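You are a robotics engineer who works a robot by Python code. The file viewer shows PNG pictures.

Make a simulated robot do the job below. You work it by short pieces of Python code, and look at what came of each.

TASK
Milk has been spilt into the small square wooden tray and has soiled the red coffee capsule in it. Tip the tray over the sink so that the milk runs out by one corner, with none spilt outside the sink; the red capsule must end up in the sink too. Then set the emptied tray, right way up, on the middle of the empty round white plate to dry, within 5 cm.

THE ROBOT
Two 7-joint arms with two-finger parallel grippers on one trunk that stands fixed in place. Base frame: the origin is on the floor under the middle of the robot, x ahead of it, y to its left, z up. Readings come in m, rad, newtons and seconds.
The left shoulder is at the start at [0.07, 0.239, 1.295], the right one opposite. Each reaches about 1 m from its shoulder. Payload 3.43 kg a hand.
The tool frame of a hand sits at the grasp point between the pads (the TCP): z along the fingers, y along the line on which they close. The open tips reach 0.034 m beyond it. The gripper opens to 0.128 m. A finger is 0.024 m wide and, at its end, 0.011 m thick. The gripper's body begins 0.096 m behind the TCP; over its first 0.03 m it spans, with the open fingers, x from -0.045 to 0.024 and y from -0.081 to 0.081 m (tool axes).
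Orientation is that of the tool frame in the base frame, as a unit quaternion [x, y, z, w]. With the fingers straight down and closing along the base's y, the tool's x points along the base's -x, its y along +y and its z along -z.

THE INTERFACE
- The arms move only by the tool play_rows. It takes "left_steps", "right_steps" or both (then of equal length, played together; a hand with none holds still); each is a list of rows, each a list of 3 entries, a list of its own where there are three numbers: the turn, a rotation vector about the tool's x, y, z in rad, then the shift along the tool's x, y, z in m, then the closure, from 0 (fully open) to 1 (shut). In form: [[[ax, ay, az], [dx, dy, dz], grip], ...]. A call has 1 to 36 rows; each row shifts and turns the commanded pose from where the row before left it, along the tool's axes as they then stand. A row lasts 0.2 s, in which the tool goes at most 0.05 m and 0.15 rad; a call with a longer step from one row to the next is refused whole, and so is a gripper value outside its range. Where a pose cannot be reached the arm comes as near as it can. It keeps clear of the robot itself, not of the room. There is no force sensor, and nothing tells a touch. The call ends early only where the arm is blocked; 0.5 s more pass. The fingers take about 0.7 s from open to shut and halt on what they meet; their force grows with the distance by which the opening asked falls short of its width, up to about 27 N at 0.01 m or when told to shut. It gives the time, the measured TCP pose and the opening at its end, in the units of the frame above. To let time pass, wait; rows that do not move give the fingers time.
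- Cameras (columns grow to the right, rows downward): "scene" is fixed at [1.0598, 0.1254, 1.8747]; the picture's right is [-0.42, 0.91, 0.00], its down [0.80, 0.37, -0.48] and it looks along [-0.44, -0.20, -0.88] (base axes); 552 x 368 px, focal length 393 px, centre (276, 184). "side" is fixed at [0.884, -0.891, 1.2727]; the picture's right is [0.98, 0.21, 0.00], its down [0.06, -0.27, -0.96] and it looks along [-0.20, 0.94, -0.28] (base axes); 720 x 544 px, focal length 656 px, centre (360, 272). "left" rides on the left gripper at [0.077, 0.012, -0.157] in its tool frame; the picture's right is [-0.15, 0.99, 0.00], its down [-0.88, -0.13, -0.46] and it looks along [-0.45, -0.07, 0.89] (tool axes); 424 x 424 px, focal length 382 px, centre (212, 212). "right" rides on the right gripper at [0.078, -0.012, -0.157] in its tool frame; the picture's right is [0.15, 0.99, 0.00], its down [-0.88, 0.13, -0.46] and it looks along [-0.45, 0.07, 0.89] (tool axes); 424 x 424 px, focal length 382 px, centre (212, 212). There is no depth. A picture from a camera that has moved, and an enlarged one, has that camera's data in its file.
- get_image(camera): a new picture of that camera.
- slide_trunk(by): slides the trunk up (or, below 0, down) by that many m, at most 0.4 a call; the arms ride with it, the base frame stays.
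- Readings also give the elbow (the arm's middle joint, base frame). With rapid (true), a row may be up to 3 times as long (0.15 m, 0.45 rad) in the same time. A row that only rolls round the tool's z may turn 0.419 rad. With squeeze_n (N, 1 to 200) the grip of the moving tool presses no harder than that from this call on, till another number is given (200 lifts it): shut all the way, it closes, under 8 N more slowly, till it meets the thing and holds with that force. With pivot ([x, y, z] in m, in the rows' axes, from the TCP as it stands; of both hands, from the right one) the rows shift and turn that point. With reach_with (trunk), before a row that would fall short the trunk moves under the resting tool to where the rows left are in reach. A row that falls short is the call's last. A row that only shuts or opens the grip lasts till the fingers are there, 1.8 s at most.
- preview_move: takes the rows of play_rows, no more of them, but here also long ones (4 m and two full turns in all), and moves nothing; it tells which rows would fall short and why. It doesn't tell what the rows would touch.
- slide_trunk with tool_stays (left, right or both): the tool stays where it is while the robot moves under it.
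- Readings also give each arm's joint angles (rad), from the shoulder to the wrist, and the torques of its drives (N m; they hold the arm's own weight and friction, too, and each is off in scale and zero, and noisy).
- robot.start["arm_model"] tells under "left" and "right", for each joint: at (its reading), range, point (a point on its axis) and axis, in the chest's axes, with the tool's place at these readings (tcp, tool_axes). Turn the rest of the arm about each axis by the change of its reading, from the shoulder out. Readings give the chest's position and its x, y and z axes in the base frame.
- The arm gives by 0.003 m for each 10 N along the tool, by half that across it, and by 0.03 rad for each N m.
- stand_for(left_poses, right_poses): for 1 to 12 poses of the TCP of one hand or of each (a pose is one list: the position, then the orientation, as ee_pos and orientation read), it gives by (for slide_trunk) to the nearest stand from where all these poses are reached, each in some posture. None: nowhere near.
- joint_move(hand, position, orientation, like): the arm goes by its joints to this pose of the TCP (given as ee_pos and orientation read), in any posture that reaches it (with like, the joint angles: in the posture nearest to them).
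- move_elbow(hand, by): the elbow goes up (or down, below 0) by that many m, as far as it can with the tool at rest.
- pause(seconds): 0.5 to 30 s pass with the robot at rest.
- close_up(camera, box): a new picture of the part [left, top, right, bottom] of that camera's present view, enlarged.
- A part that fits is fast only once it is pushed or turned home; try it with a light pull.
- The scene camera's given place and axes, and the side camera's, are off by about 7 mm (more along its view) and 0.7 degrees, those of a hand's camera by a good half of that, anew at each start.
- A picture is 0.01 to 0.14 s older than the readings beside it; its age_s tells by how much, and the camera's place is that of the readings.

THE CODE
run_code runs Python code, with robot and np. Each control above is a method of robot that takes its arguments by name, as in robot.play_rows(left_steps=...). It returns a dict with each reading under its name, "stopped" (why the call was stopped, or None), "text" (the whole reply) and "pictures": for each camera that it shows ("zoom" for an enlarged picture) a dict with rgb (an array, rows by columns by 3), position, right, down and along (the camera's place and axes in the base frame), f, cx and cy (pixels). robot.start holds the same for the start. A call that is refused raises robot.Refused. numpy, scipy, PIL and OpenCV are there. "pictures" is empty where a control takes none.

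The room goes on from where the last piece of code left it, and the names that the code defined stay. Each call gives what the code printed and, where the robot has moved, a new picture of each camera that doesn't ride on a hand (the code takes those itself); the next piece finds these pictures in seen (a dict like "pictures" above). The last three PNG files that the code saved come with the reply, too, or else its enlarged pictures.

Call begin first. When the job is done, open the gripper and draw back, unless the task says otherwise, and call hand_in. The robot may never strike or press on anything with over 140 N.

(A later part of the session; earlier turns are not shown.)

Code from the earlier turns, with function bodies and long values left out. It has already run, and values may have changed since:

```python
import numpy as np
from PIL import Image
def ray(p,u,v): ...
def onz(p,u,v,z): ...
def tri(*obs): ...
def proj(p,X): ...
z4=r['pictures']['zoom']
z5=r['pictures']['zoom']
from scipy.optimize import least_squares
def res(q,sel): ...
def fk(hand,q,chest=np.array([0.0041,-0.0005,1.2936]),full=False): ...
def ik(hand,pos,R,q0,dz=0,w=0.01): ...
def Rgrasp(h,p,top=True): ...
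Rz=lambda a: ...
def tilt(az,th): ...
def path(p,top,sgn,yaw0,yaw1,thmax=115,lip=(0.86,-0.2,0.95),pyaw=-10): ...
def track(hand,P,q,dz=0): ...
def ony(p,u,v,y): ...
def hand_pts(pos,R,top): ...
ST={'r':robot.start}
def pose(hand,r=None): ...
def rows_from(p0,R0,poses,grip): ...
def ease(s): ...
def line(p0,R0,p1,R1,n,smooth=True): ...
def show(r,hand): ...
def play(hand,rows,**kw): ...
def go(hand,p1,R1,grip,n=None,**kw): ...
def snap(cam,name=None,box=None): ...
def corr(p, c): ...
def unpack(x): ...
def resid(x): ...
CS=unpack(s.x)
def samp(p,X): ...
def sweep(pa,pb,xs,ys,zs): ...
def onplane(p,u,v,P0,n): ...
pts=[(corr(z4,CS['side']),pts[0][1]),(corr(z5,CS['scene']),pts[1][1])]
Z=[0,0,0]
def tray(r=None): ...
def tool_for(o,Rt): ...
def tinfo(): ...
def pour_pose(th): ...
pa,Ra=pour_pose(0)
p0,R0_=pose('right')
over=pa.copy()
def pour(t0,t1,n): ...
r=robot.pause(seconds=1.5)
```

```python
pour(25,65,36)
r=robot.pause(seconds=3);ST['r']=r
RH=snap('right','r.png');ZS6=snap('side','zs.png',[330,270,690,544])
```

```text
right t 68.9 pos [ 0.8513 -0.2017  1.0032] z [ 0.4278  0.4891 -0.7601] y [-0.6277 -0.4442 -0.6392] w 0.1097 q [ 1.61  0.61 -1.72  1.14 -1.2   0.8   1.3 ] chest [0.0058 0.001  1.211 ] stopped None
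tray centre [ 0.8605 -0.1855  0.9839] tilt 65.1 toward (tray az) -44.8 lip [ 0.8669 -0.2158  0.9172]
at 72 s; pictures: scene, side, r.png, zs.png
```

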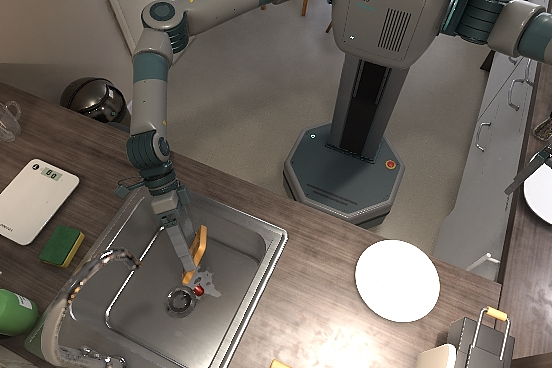

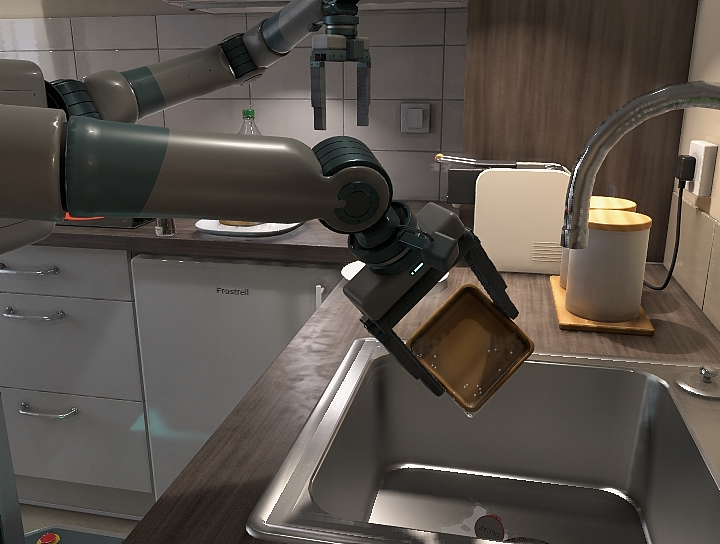

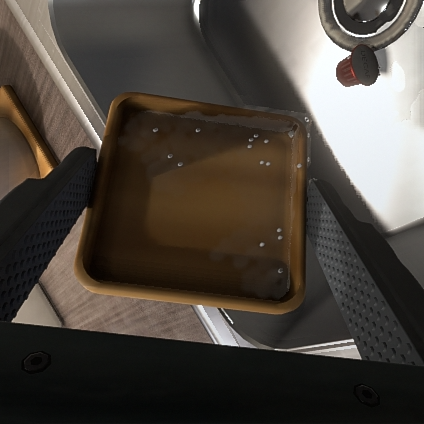

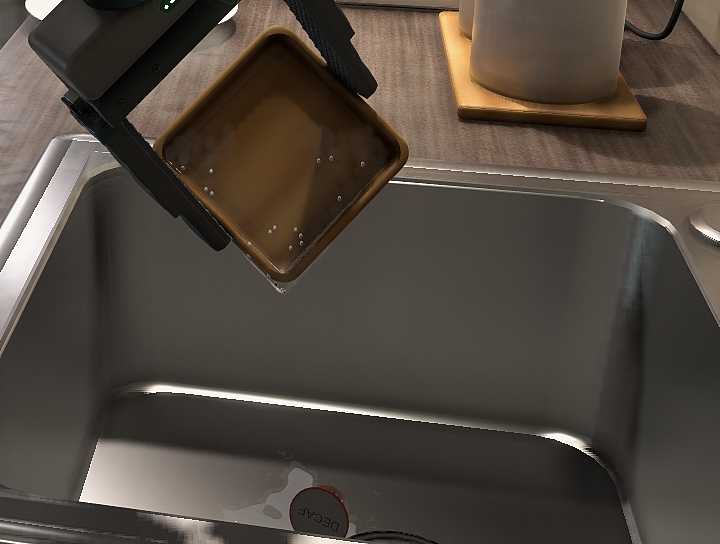

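```python
pour(65,95,20)
r=robot.pause(seconds=10);ST['r']=r
RH=snap('right','r.png');ZS6=snap('side','zs.png',[380,270,600,436])
```

```text
right t 78.3 pos [ 0.8531 -0.2437  1.0207] z [ 0.4921  0.7387 -0.4605] y [-0.7046  0.0274 -0.7091] w 0.1096 q [ 1.38  0.73 -1.41  1.09 -0.82  0.75  1.15] chest [0.0057 0.0007 1.211 ] stopped None
tray centre [ 0.8646 -0.2215  1.011 ] tilt 95.13 toward (tray az) -45.3 lip [ 0.8646 -0.2149  0.9378]
at 88 s; pictures: scene, side, r.png, zs.png
```

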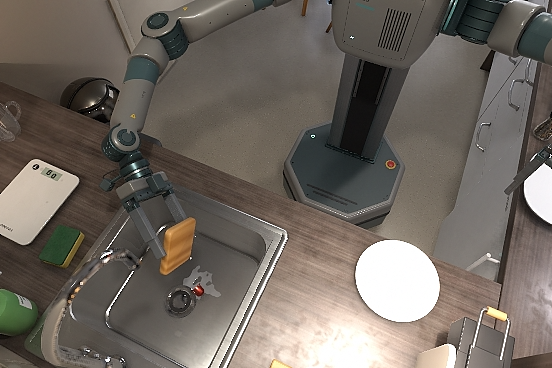

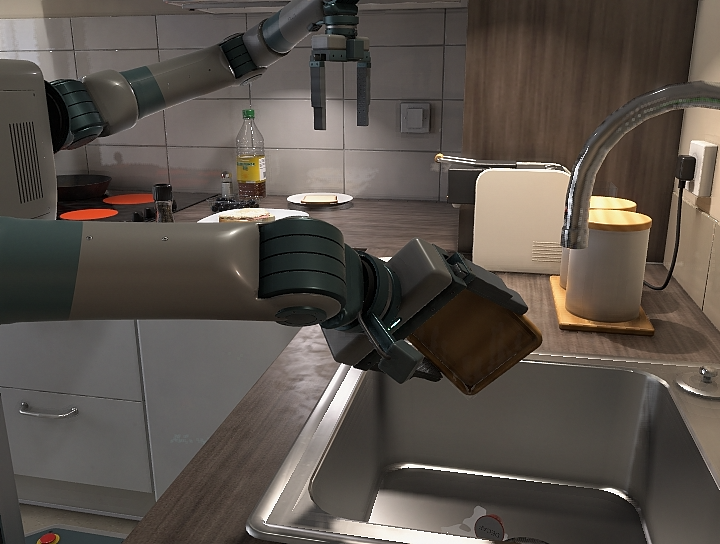

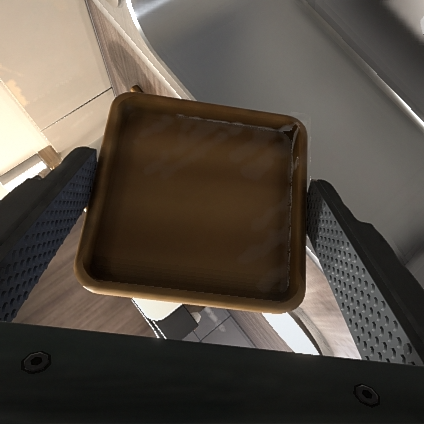

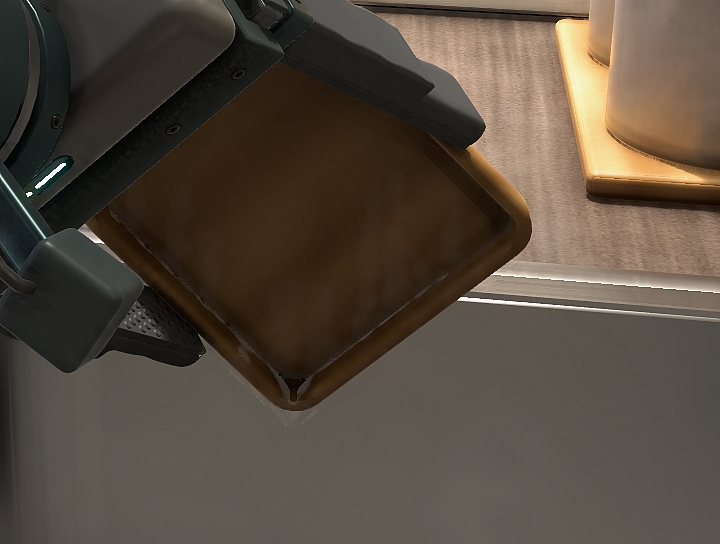

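```python
pour(95,105,8)
r=robot.pause(seconds=8);ST['r']=r
RH=snap('right','r1.png',[200,80,340,220])
pour(105,0,36)
r=robot.pause(seconds=3);ST['r']=r
RI=snap('right','r.png');ZS6=snap('side','zs.png',[370,330,530,450])
```

```text
right t 90.4 pos [ 0.8495 -0.2577  1.0214] z [ 0.5299  0.7792 -0.3347] y [-0.7062  0.187  -0.6828] w 0.1096 q [ 1.28  0.76 -1.3   1.09 -0.7   0.72  1.11] chest [0.0056 0.0006 1.211 ] stopped None
tray centre [ 0.8621 -0.2348  1.0155] tilt 105.03 toward (tray az) -44.9 lip [ 0.8621 -0.2157  0.9445]
right t 105.6 pos [ 0.8193 -0.1459  0.9394] z [ 0.7144 -0.1874 -0.6742] y [-0.2523 -0.9676  0.0015] w 0.1096 q [ 1.74  0.32 -2.17  1.52 -2.33  1.07  1.86] chest [0.0062 0.0008 1.2171] stopped None
tray centre [ 0.8358 -0.1496  0.9186] tilt 0.34 toward (tray az) -4.6 lip [ 0.8729 -0.2131  0.9183]
at 109 s; pictures: scene, side, r1.png, r.png, zs.png
```

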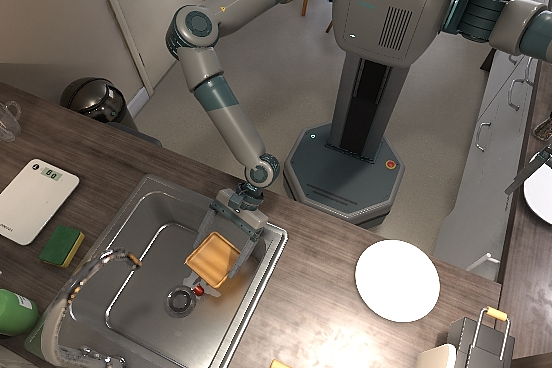

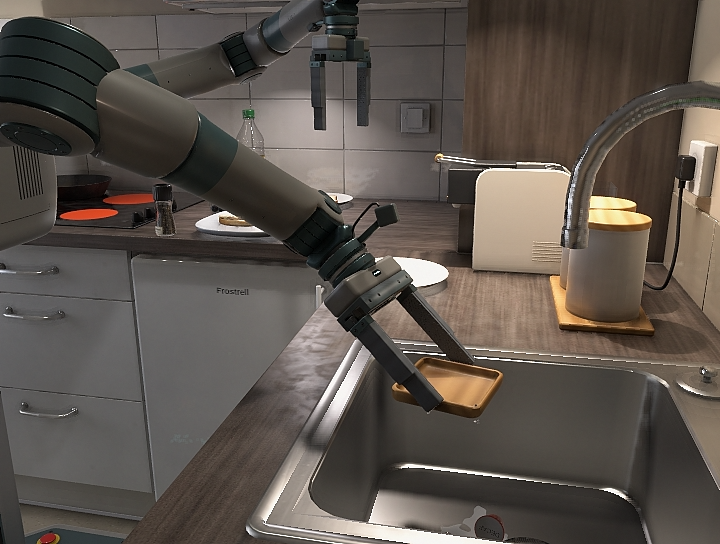

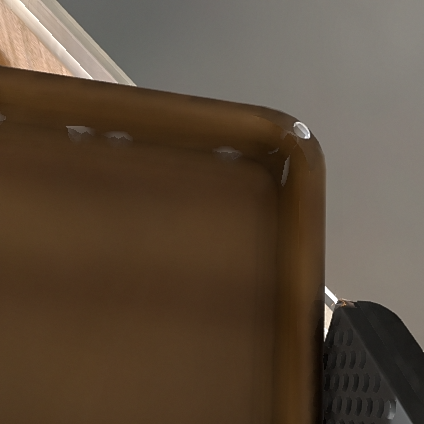

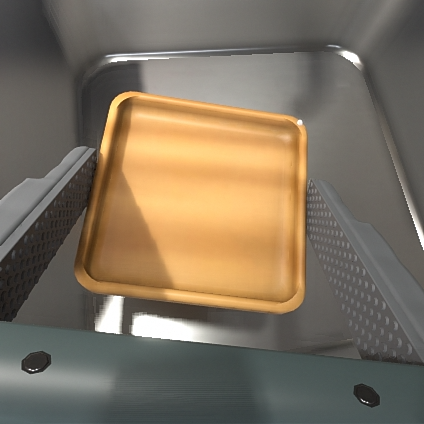

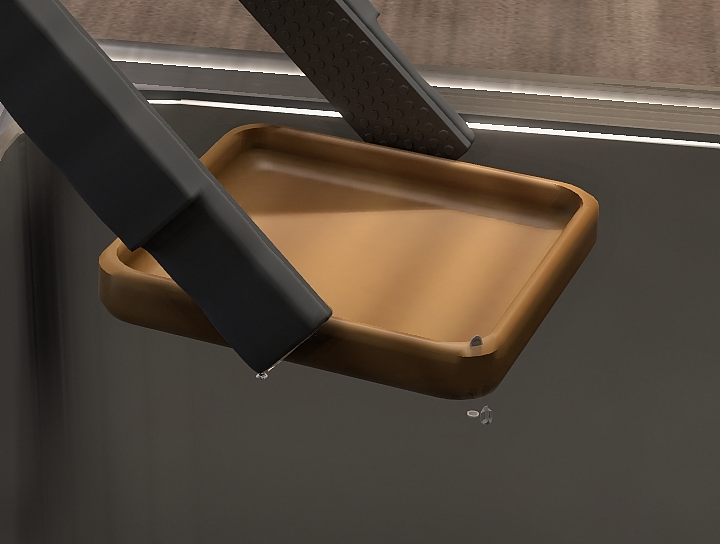

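```python
p0,R0_=pose('right')
go('right',p0+[0,0,0.055],R0_,1,6)
p0,R0_=pose('right')
P=[(p0+[0,0,dz],R0_) for dz in [-0.025,0,-0.025,0,-0.025,0,0]]
play('right',rows_from(p0,R0_,P,1))
r=robot.pause(seconds=5);ST['r']=r
ZS6=snap('side','zs.png',[370,290,530,410]);RI=snap('right','r.png')
PL=np.array([0.698,0.2765])
p0,R0_=pose('right')
for yaw in (15,20,30):
    pp,Rp=tool_for(np.r_[PL,0.975],Rz(yaw));pq,_=tool_for(np.r_[PL,0.93],Rz(yaw))
    print(yaw,robot.preview_move(right_steps=rows_from(p0,R0_,line(p0,R0_,pp,Rp,20)+[(pq,Rp)],1))['text'])
```

```text
right t 110.6 pos [ 0.8189 -0.1465  0.9946] z [ 0.7144 -0.1874 -0.6742] y [-0.2523 -0.9676  0.0015] w 0.1096 q [ 1.82  0.34 -2.14  1.56 -2.24  1.09  1.79] chest [0.005  0.0014 1.2153] stopped None
  err [-0.0003 -0.0006  0.0003] [0. 0. 0.]
right t 112.6 pos [ 0.818  -0.146   0.9936] z [ 0.7133 -0.1907 -0.6744] y [-0.2536 -0.9673  0.0053] w 0.1096 q [ 1.83  0.34 -2.15  1.56 -2.24  1.1   1.8 ] chest [0.0061 0.0021 1.2153] stopped None
15 every row is in reach
20 every row is in reach
30 every row is in reach
at 118 s; pictures: scene, side, zs.png, r.png
```

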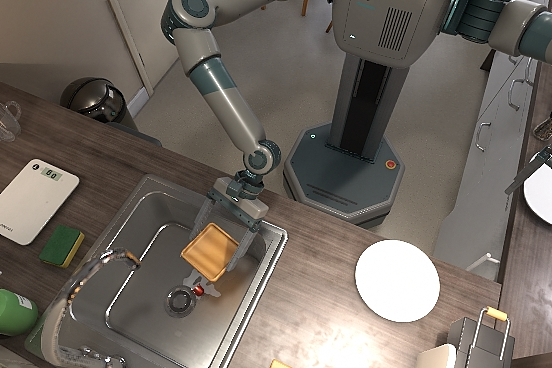

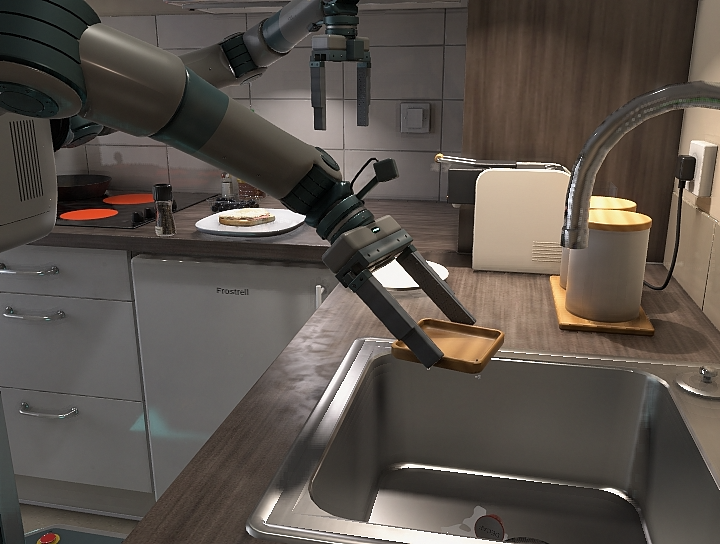

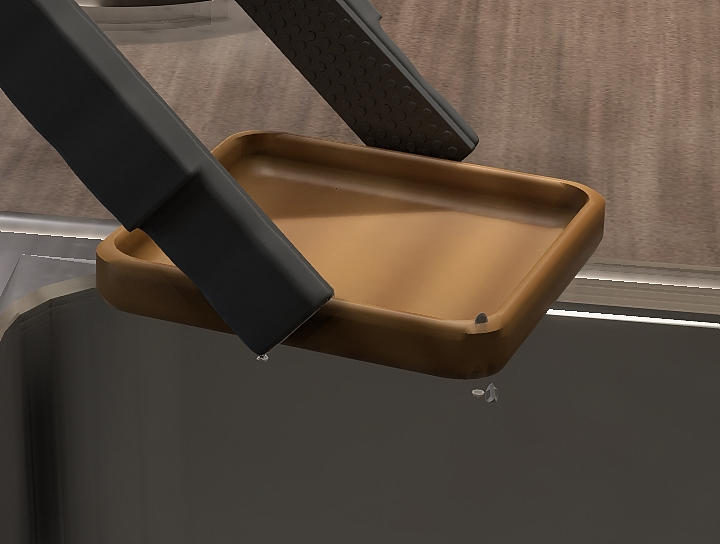

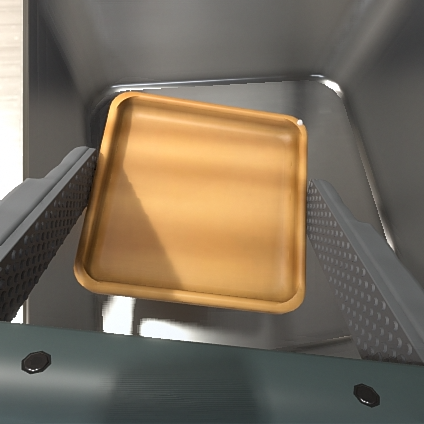

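```python
PYAW=18
pp,Rp=tool_for(np.r_[PL,0.975],Rz(PYAW))
go('right',pp,Rp,1,34);tinfo()
RJ=snap('right','r.png');ZS7=snap('side','zs.png',[325,205,465,311]);LJ=snap('left','l.png')
```

```text
right t 124.9 pos [0.6824 0.2686 0.9962] z [ 0.7139  0.2261 -0.6628] y [ 0.3043 -0.9526  0.0028] w 0.1096 q [ 1.77 -0.27 -2.    1.38 -2.22  1.05  1.69] chest [0.0057 0.0033 1.2167] stopped None
  err [ 0.0004 -0.0021  0.0005] [ 0.1253 -0.53   -0.3427]
tray centre [0.6986 0.2744 0.9757] tilt 0.54 toward (tray az) 175.5 lip [0.764  0.2406 0.9762]
at 125 s; pictures: scene, side, r.png, zs.png, l.png
```

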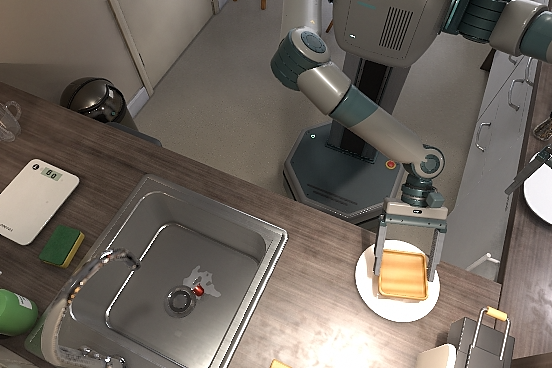

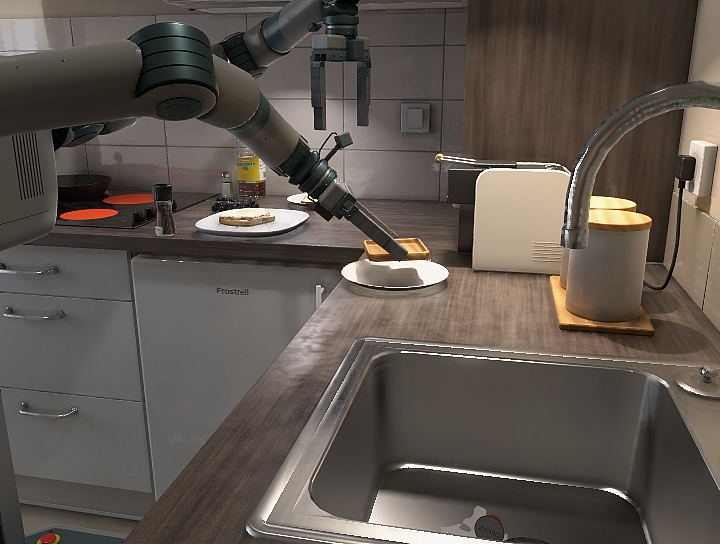

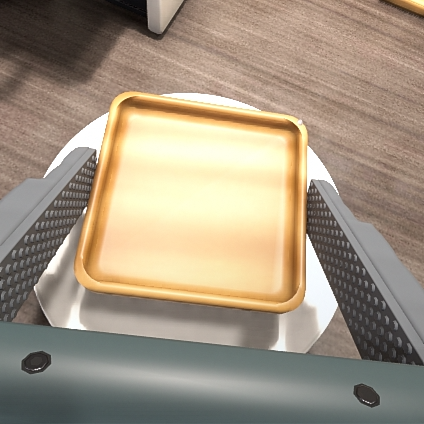

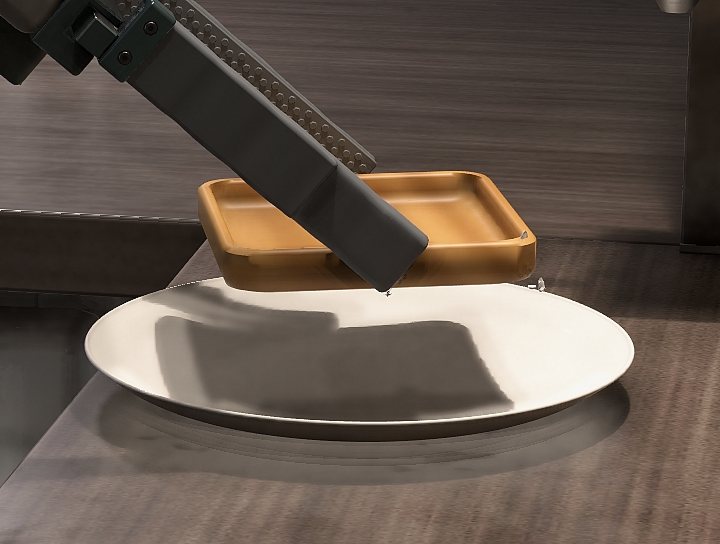

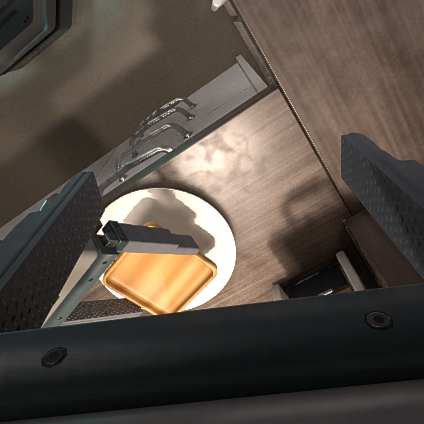

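```python
q=corr(RJ,CS['right'])
pts=[(q,[(190,93),(240,102),(80,128),(47,168),(326,170),(34,288),(50,325),(325,329),(308,351)]),(corr(z4,CS['side']),pts[0][1]),(corr(z5,CS['scene']),pts[1][1])]
s=least_squares(res,[0.7,0.3,0.92,0.1],args=((0,1,2),)); print('plate',s.x,np.std(s.fun))
s2=least_squares(lambda x:res([x[0],x[1],0.929,x[2]],(0,)),[0.7,0.28,0.1]);print(s2.x)
PL=(s.x[:2]+s2.x[:2])/2
pp,Rp=tool_for(np.r_[PL,0.942],Rz(PYAW))
go('right',pp,Rp,1,12);tinfo()
RJ=snap('right','r.png');ZS7=snap('side','zs.png',[335,220,455,310])
print(ST['r']['right_joint torques'])
```

```text
plate [0.6983 0.2765 0.9286 0.1003] 0.001368605525797819
[0.6989 0.2769 0.1001]
right t 127.6 pos [0.6827 0.2723 0.9637] z [ 0.706   0.2273 -0.6708] y [ 0.3125 -0.9499  0.0071] w 0.1096 q [ 1.71 -0.28 -2.02  1.35 -2.26  1.03  1.7 ] chest [0.0057 0.0034 1.2167] stopped None
  err [0.0001 0.0014 0.001 ] [-0.2977 -0.0196  0.1478]
tray centre [0.6987 0.2781 0.943 ] tilt 0.3 toward (tray az) 75.7 lip [0.7643 0.2448 0.9432]
[37.24, 1.33, 7.87, -3.96, -1.02, 0.02, 0.26]
at 128 s; pictures: scene, side, r.png, zs.png
```

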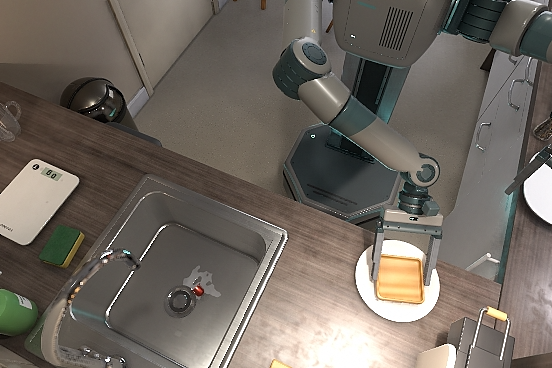

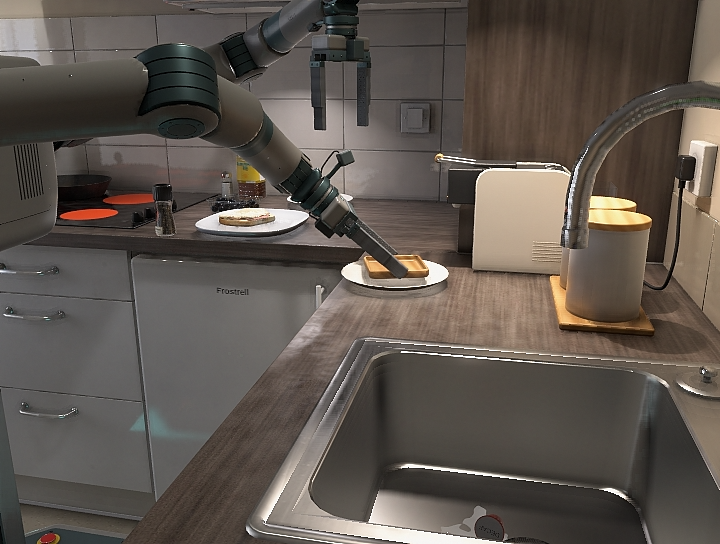

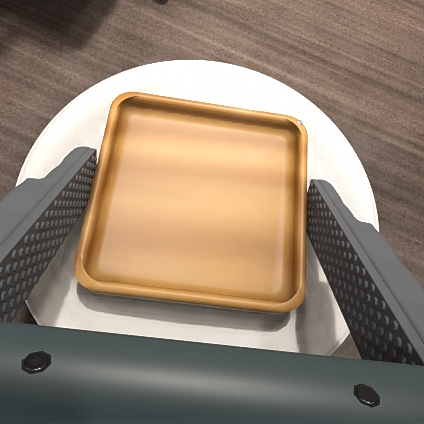

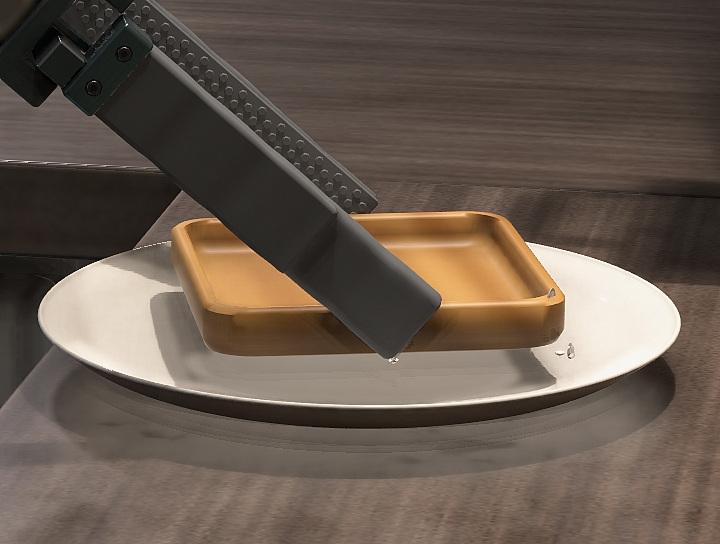

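```python
def down(d,n=2):
    p,R=pose('right')
    r=robot.play_rows(right_steps=[[Z,(R.T@np.array([0,0,-d/n])).tolist(),1]]*n);r=robot.pause(seconds=0.5);ST['r']=r
    o,Rt=tray();print(o,np.degrees(np.arccos(Rt[2,2])).round(2),r['right_joint torques'],r['stopped'])
down(0.004);down(0.002);down(0.002)
RJ=snap('right','r.png');ZS7=snap('side','zs.png',[335,220,455,310])
```

```text
[0.6997 0.2781 0.9388] 0.3 [37.51, 2.03, 8.25, -3.76, -0.87, 0.06, 0.2] None
[0.6993 0.2788 0.9373] 0.3 [37.75, 1.4, 8.2, -3.81, -0.9, 0.06, 0.22] None
[0.6989 0.277  0.9353] 0.15 [36.55, 0.81, 8.03, -3.44, -0.71, -0.01, 0.17] None
at 132 s; pictures: scene, side, r.png, zs.png
```

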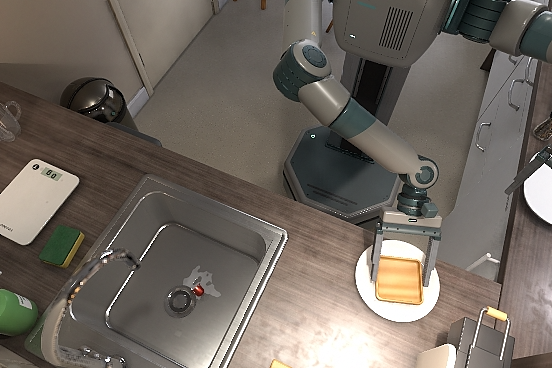

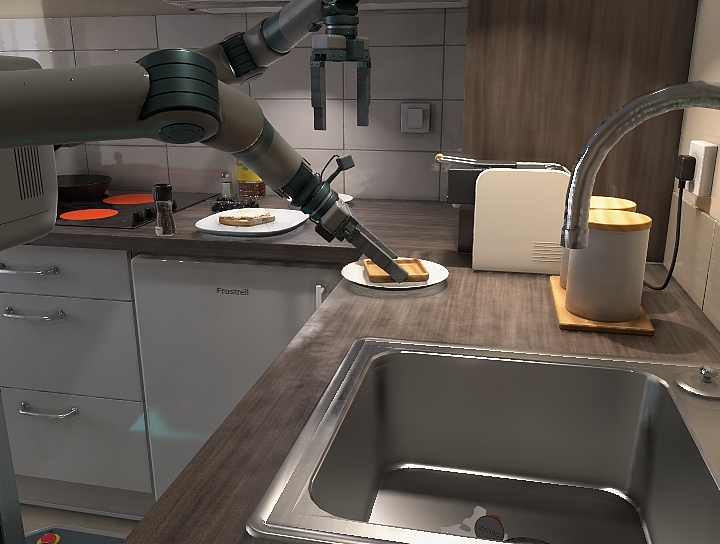

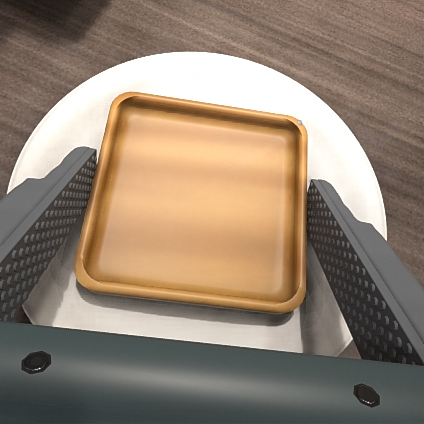

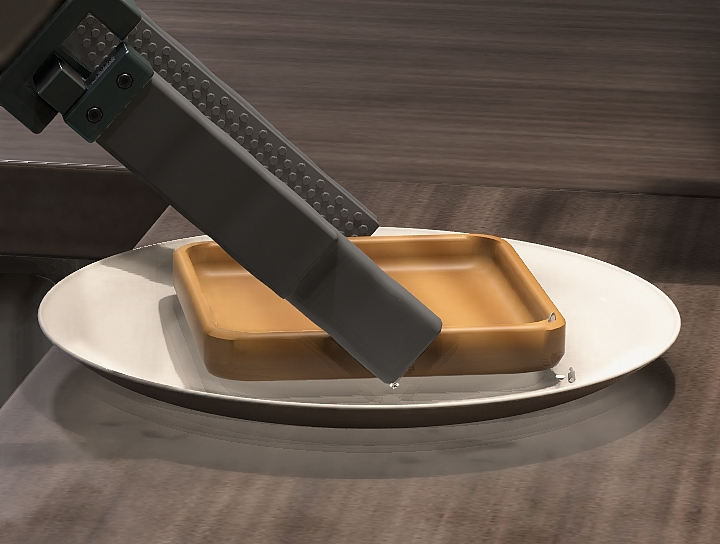

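```python
down(0.0015);down(0.0015)
RJ=snap('right','r.png');ZS7=snap('side','zs.png',[335,220,455,310])
```

```text
[0.7001 0.2766 0.9329] 0.29 [35.9, 0.9, 6.98, -3.17, -0.11, 0.06, 0.07] None
[0.7    0.2766 0.9328] 0.41 [32.56, 0.08, 6.51, -2.35, 0.32, -0.13, -0.05] None
at 134 s; pictures: scene, side, r.png, zs.png
```

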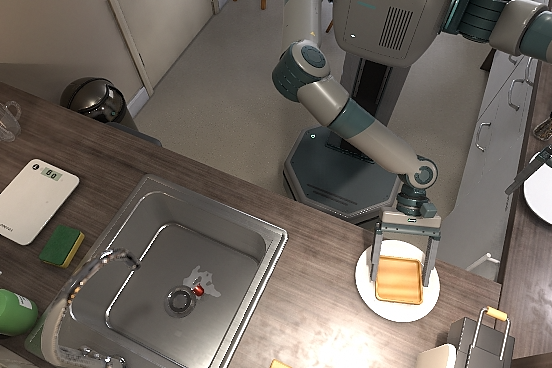

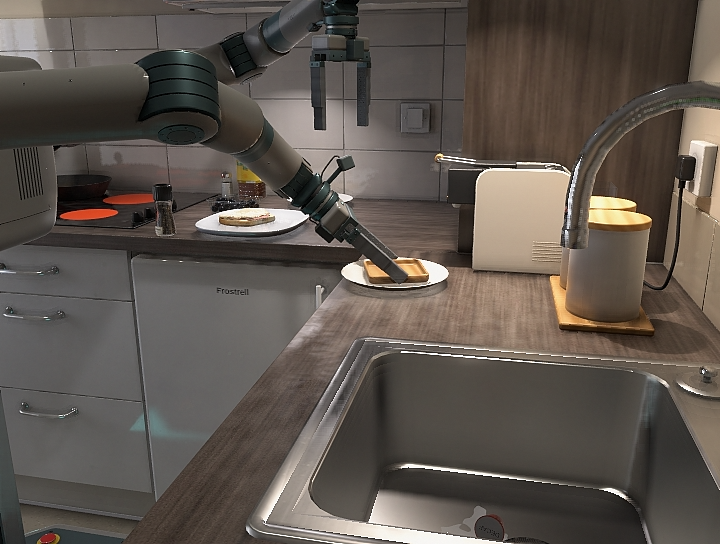

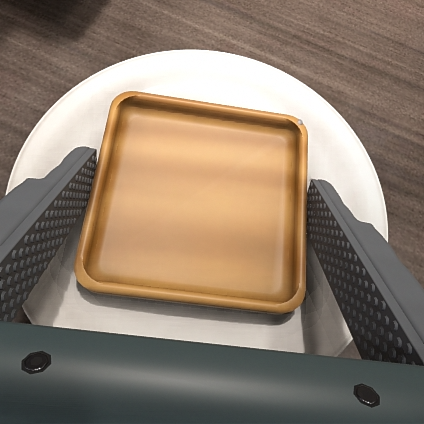

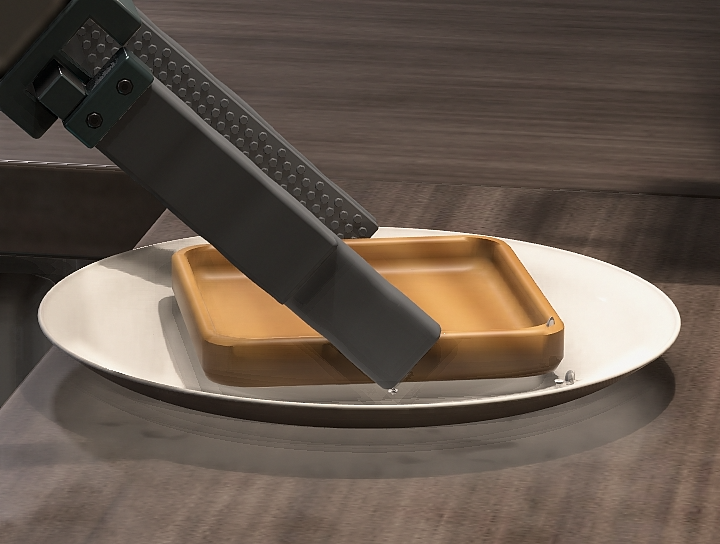

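```python
down(-0.0012)
play('right',[[Z,Z,g] for g in [0.12,0.09,0.06,0.03,0.03]])
RJ=snap('right','r.png');ZS7=snap('side','zs.png',[335,220,455,310])
```

```text
[0.7001 0.2766 0.9328] 0.39 [34.41, 0.64, 6.74, -3.04, -0.09, -0.13, -0.01] None
right t 136.4 pos [0.683  0.2716 0.9543] z [ 0.7001  0.2327 -0.675 ] y [ 0.3136 -0.9495 -0.0021] w 0.1236 q [ 1.7  -0.28 -2.04  1.34 -2.27  1.02  1.71] chest [0.0041 0.0032 1.2201] stopped None
at 136 s; pictures: scene, side, r.png, zs.png
```

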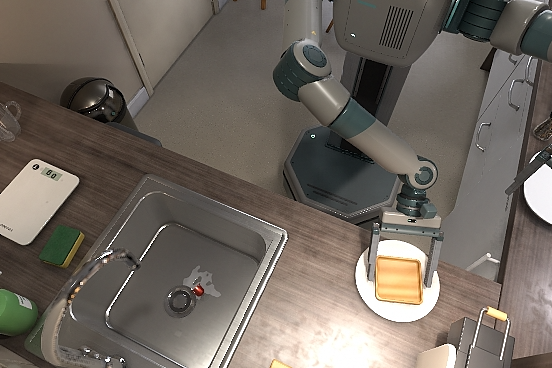

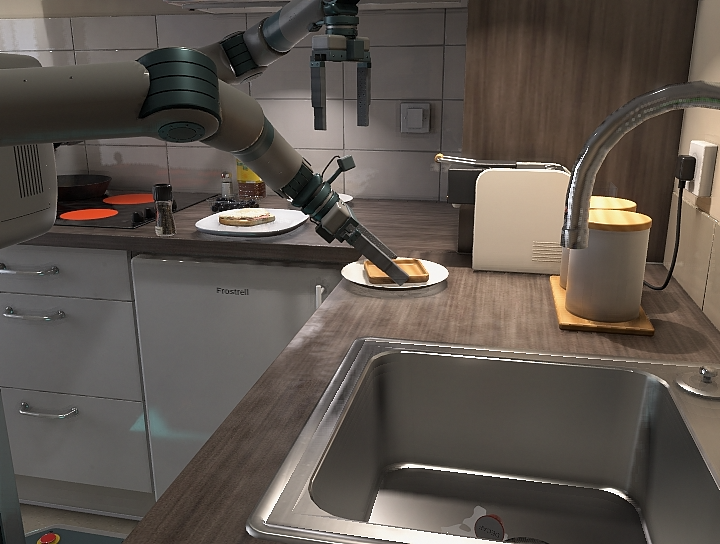

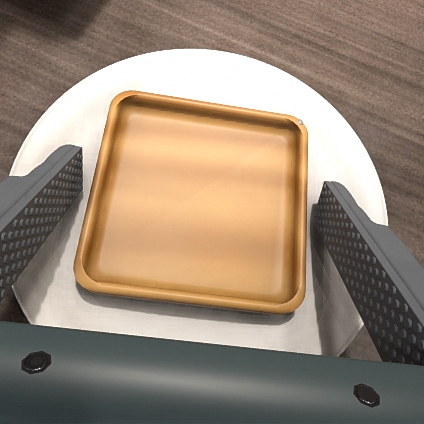

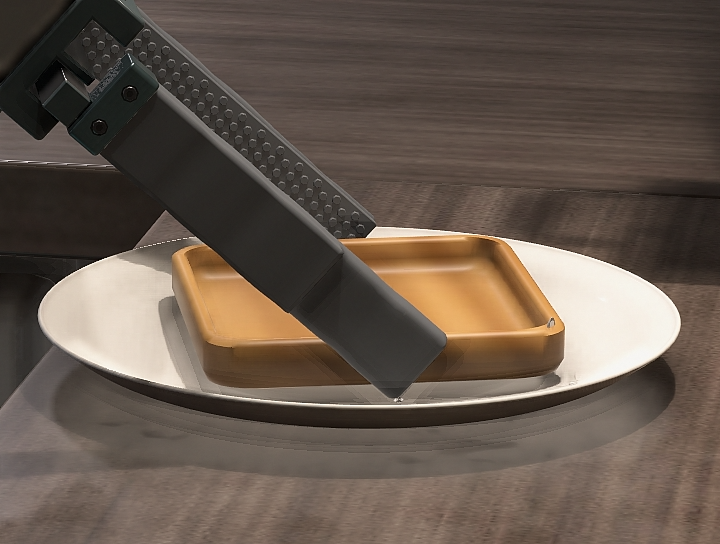

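```python
p0,R0_=pose('right')
go('right',p0+[0,0,0.08],R0_,0.03,10)
RK=snap('right')
go('right',np.array([0.63,0.0,1.15]),Rgrasp(0,50,True),0,20)
r=robot.pause(seconds=2);ST['r']=r
RL=snap('right','r.png');ZC2=snap('scene','zc.png',[150,200,450,368]);ZS7=snap('side','zs.png',[335,220,455,310])
q=corr(RK,CS['right'])
Image.fromarray(RK['rgb']).save('rk.png')
```

```text
right t 138.8 pos [0.6835 0.272  1.0333] z [ 0.7001  0.2327 -0.675 ] y [ 0.3136 -0.9495 -0.0021] w 0.1236 q [ 1.82 -0.26 -1.95  1.38 -2.14  1.06  1.62] chest [0.0034 0.0042 1.2189] stopped None
  err [ 0.0005  0.0004 -0.001 ] [0. 0. 0.]
right t 143.1 pos [ 0.6297 -0.0003  1.1523] z [ 0.6474 -0.0024 -0.7621] y [ 0.0024 -1.      0.0051] w 0.1277 q [ 2.1   0.27 -1.87  1.98 -1.88  1.33  1.77] chest [0.0055 0.0024 1.22  ] stopped None
  err [-0.0003 -0.0003  0.0023] [-0.2936 -0.3479  0.1369]
at 145 s; pictures: scene, side, zc.png, zs.png, rk.png
```

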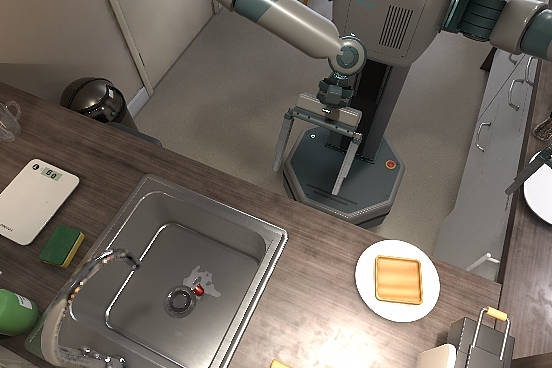

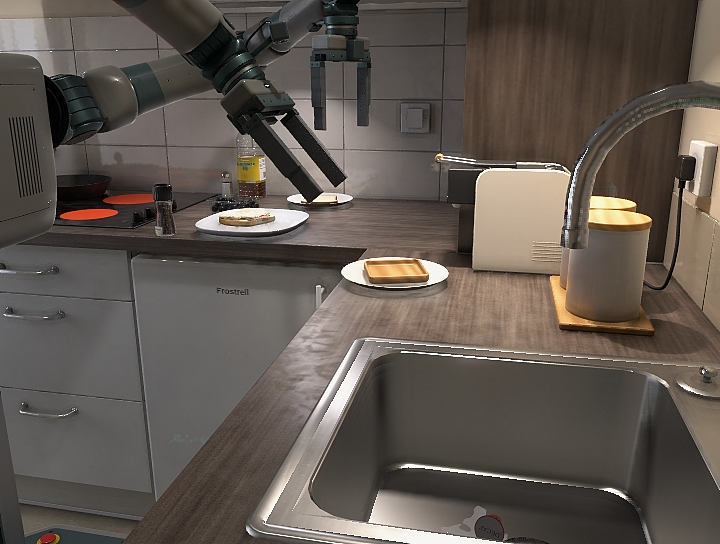

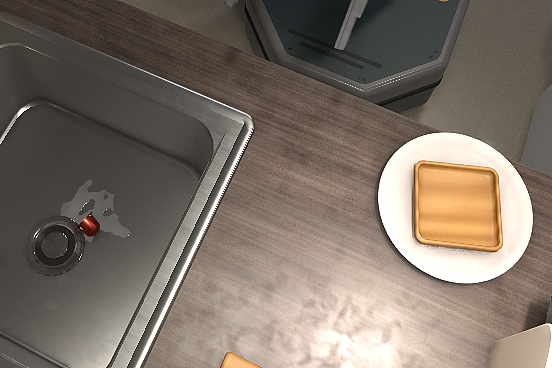

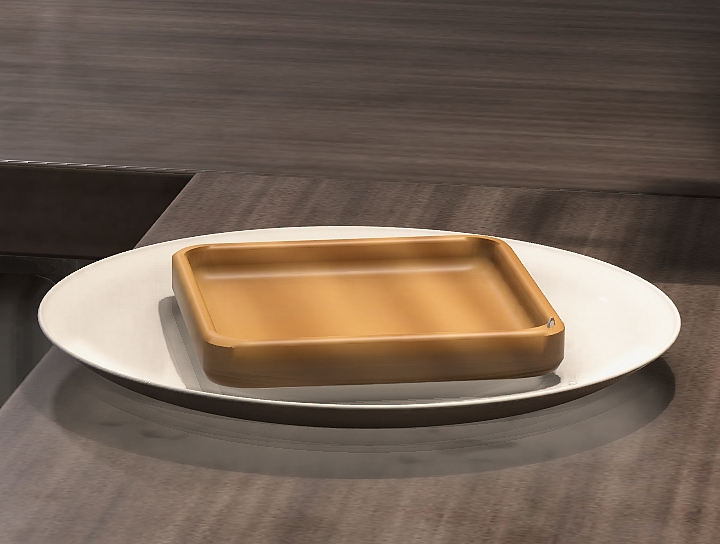

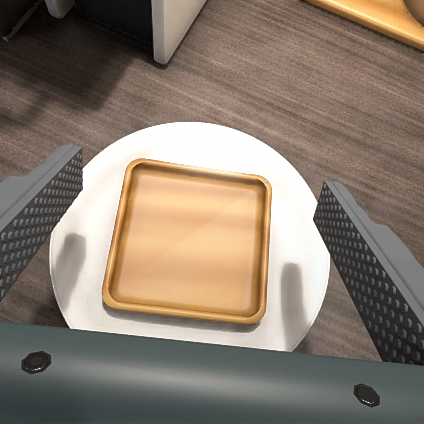

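```python
q=corr(RK,CS['right'])
c=np.mean([onz(q,*uv,0.933) for uv in [(133,163),(266,180),(258,316),(108,303)]],0)
pts=[(q,[(180,122),(240,134),(110,145),(300,178),(50,255),(329,275),(68,325),(295,349)])]
s2=least_squares(lambda x:res([x[0],x[1],0.929,x[2]],(0,)),[0.7,0.28,0.1])
print('tray',c,'plate',s2.x,'offset',np.linalg.norm(c[:2]-s2.x[:2]))
Image.fromarray(RL['rgb']).save('r.png')
snap('side','zs.png',[230,280,620,544]);_=snap('scene','zc.png',[90,160,320,368])
```

```text
tray [0.7    0.2792 0.933 ] plate [0.6975 0.2764 0.0991] offset 0.003790148904812696
at 145 s; pictures: r.png, zs.png, zc.png
```

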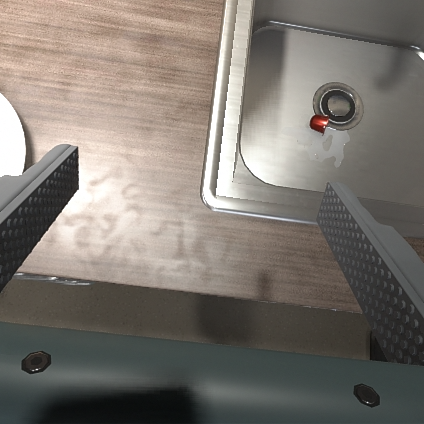

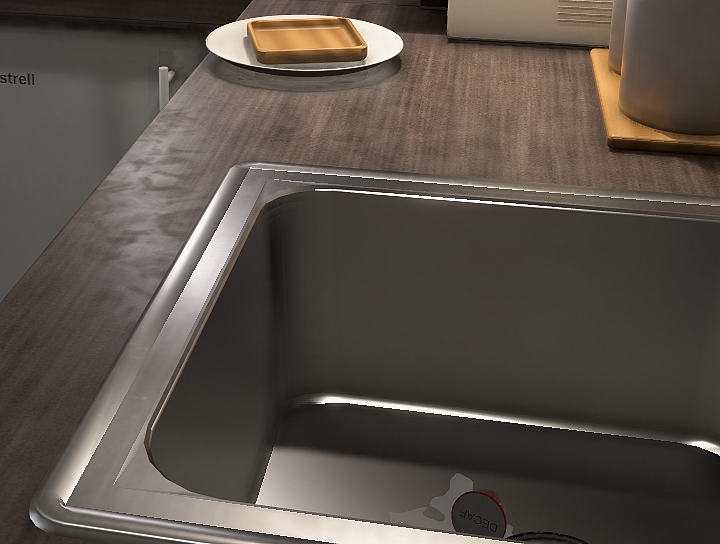

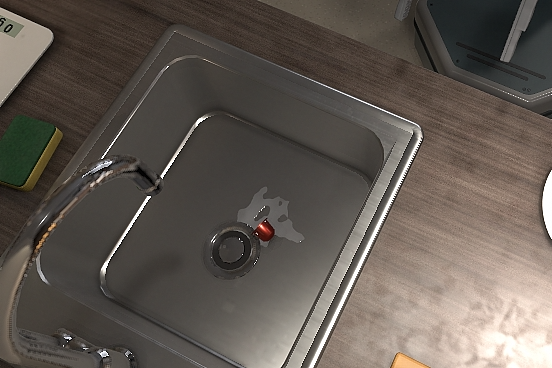

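Request:
hand_in()

```text
Handed in.
```

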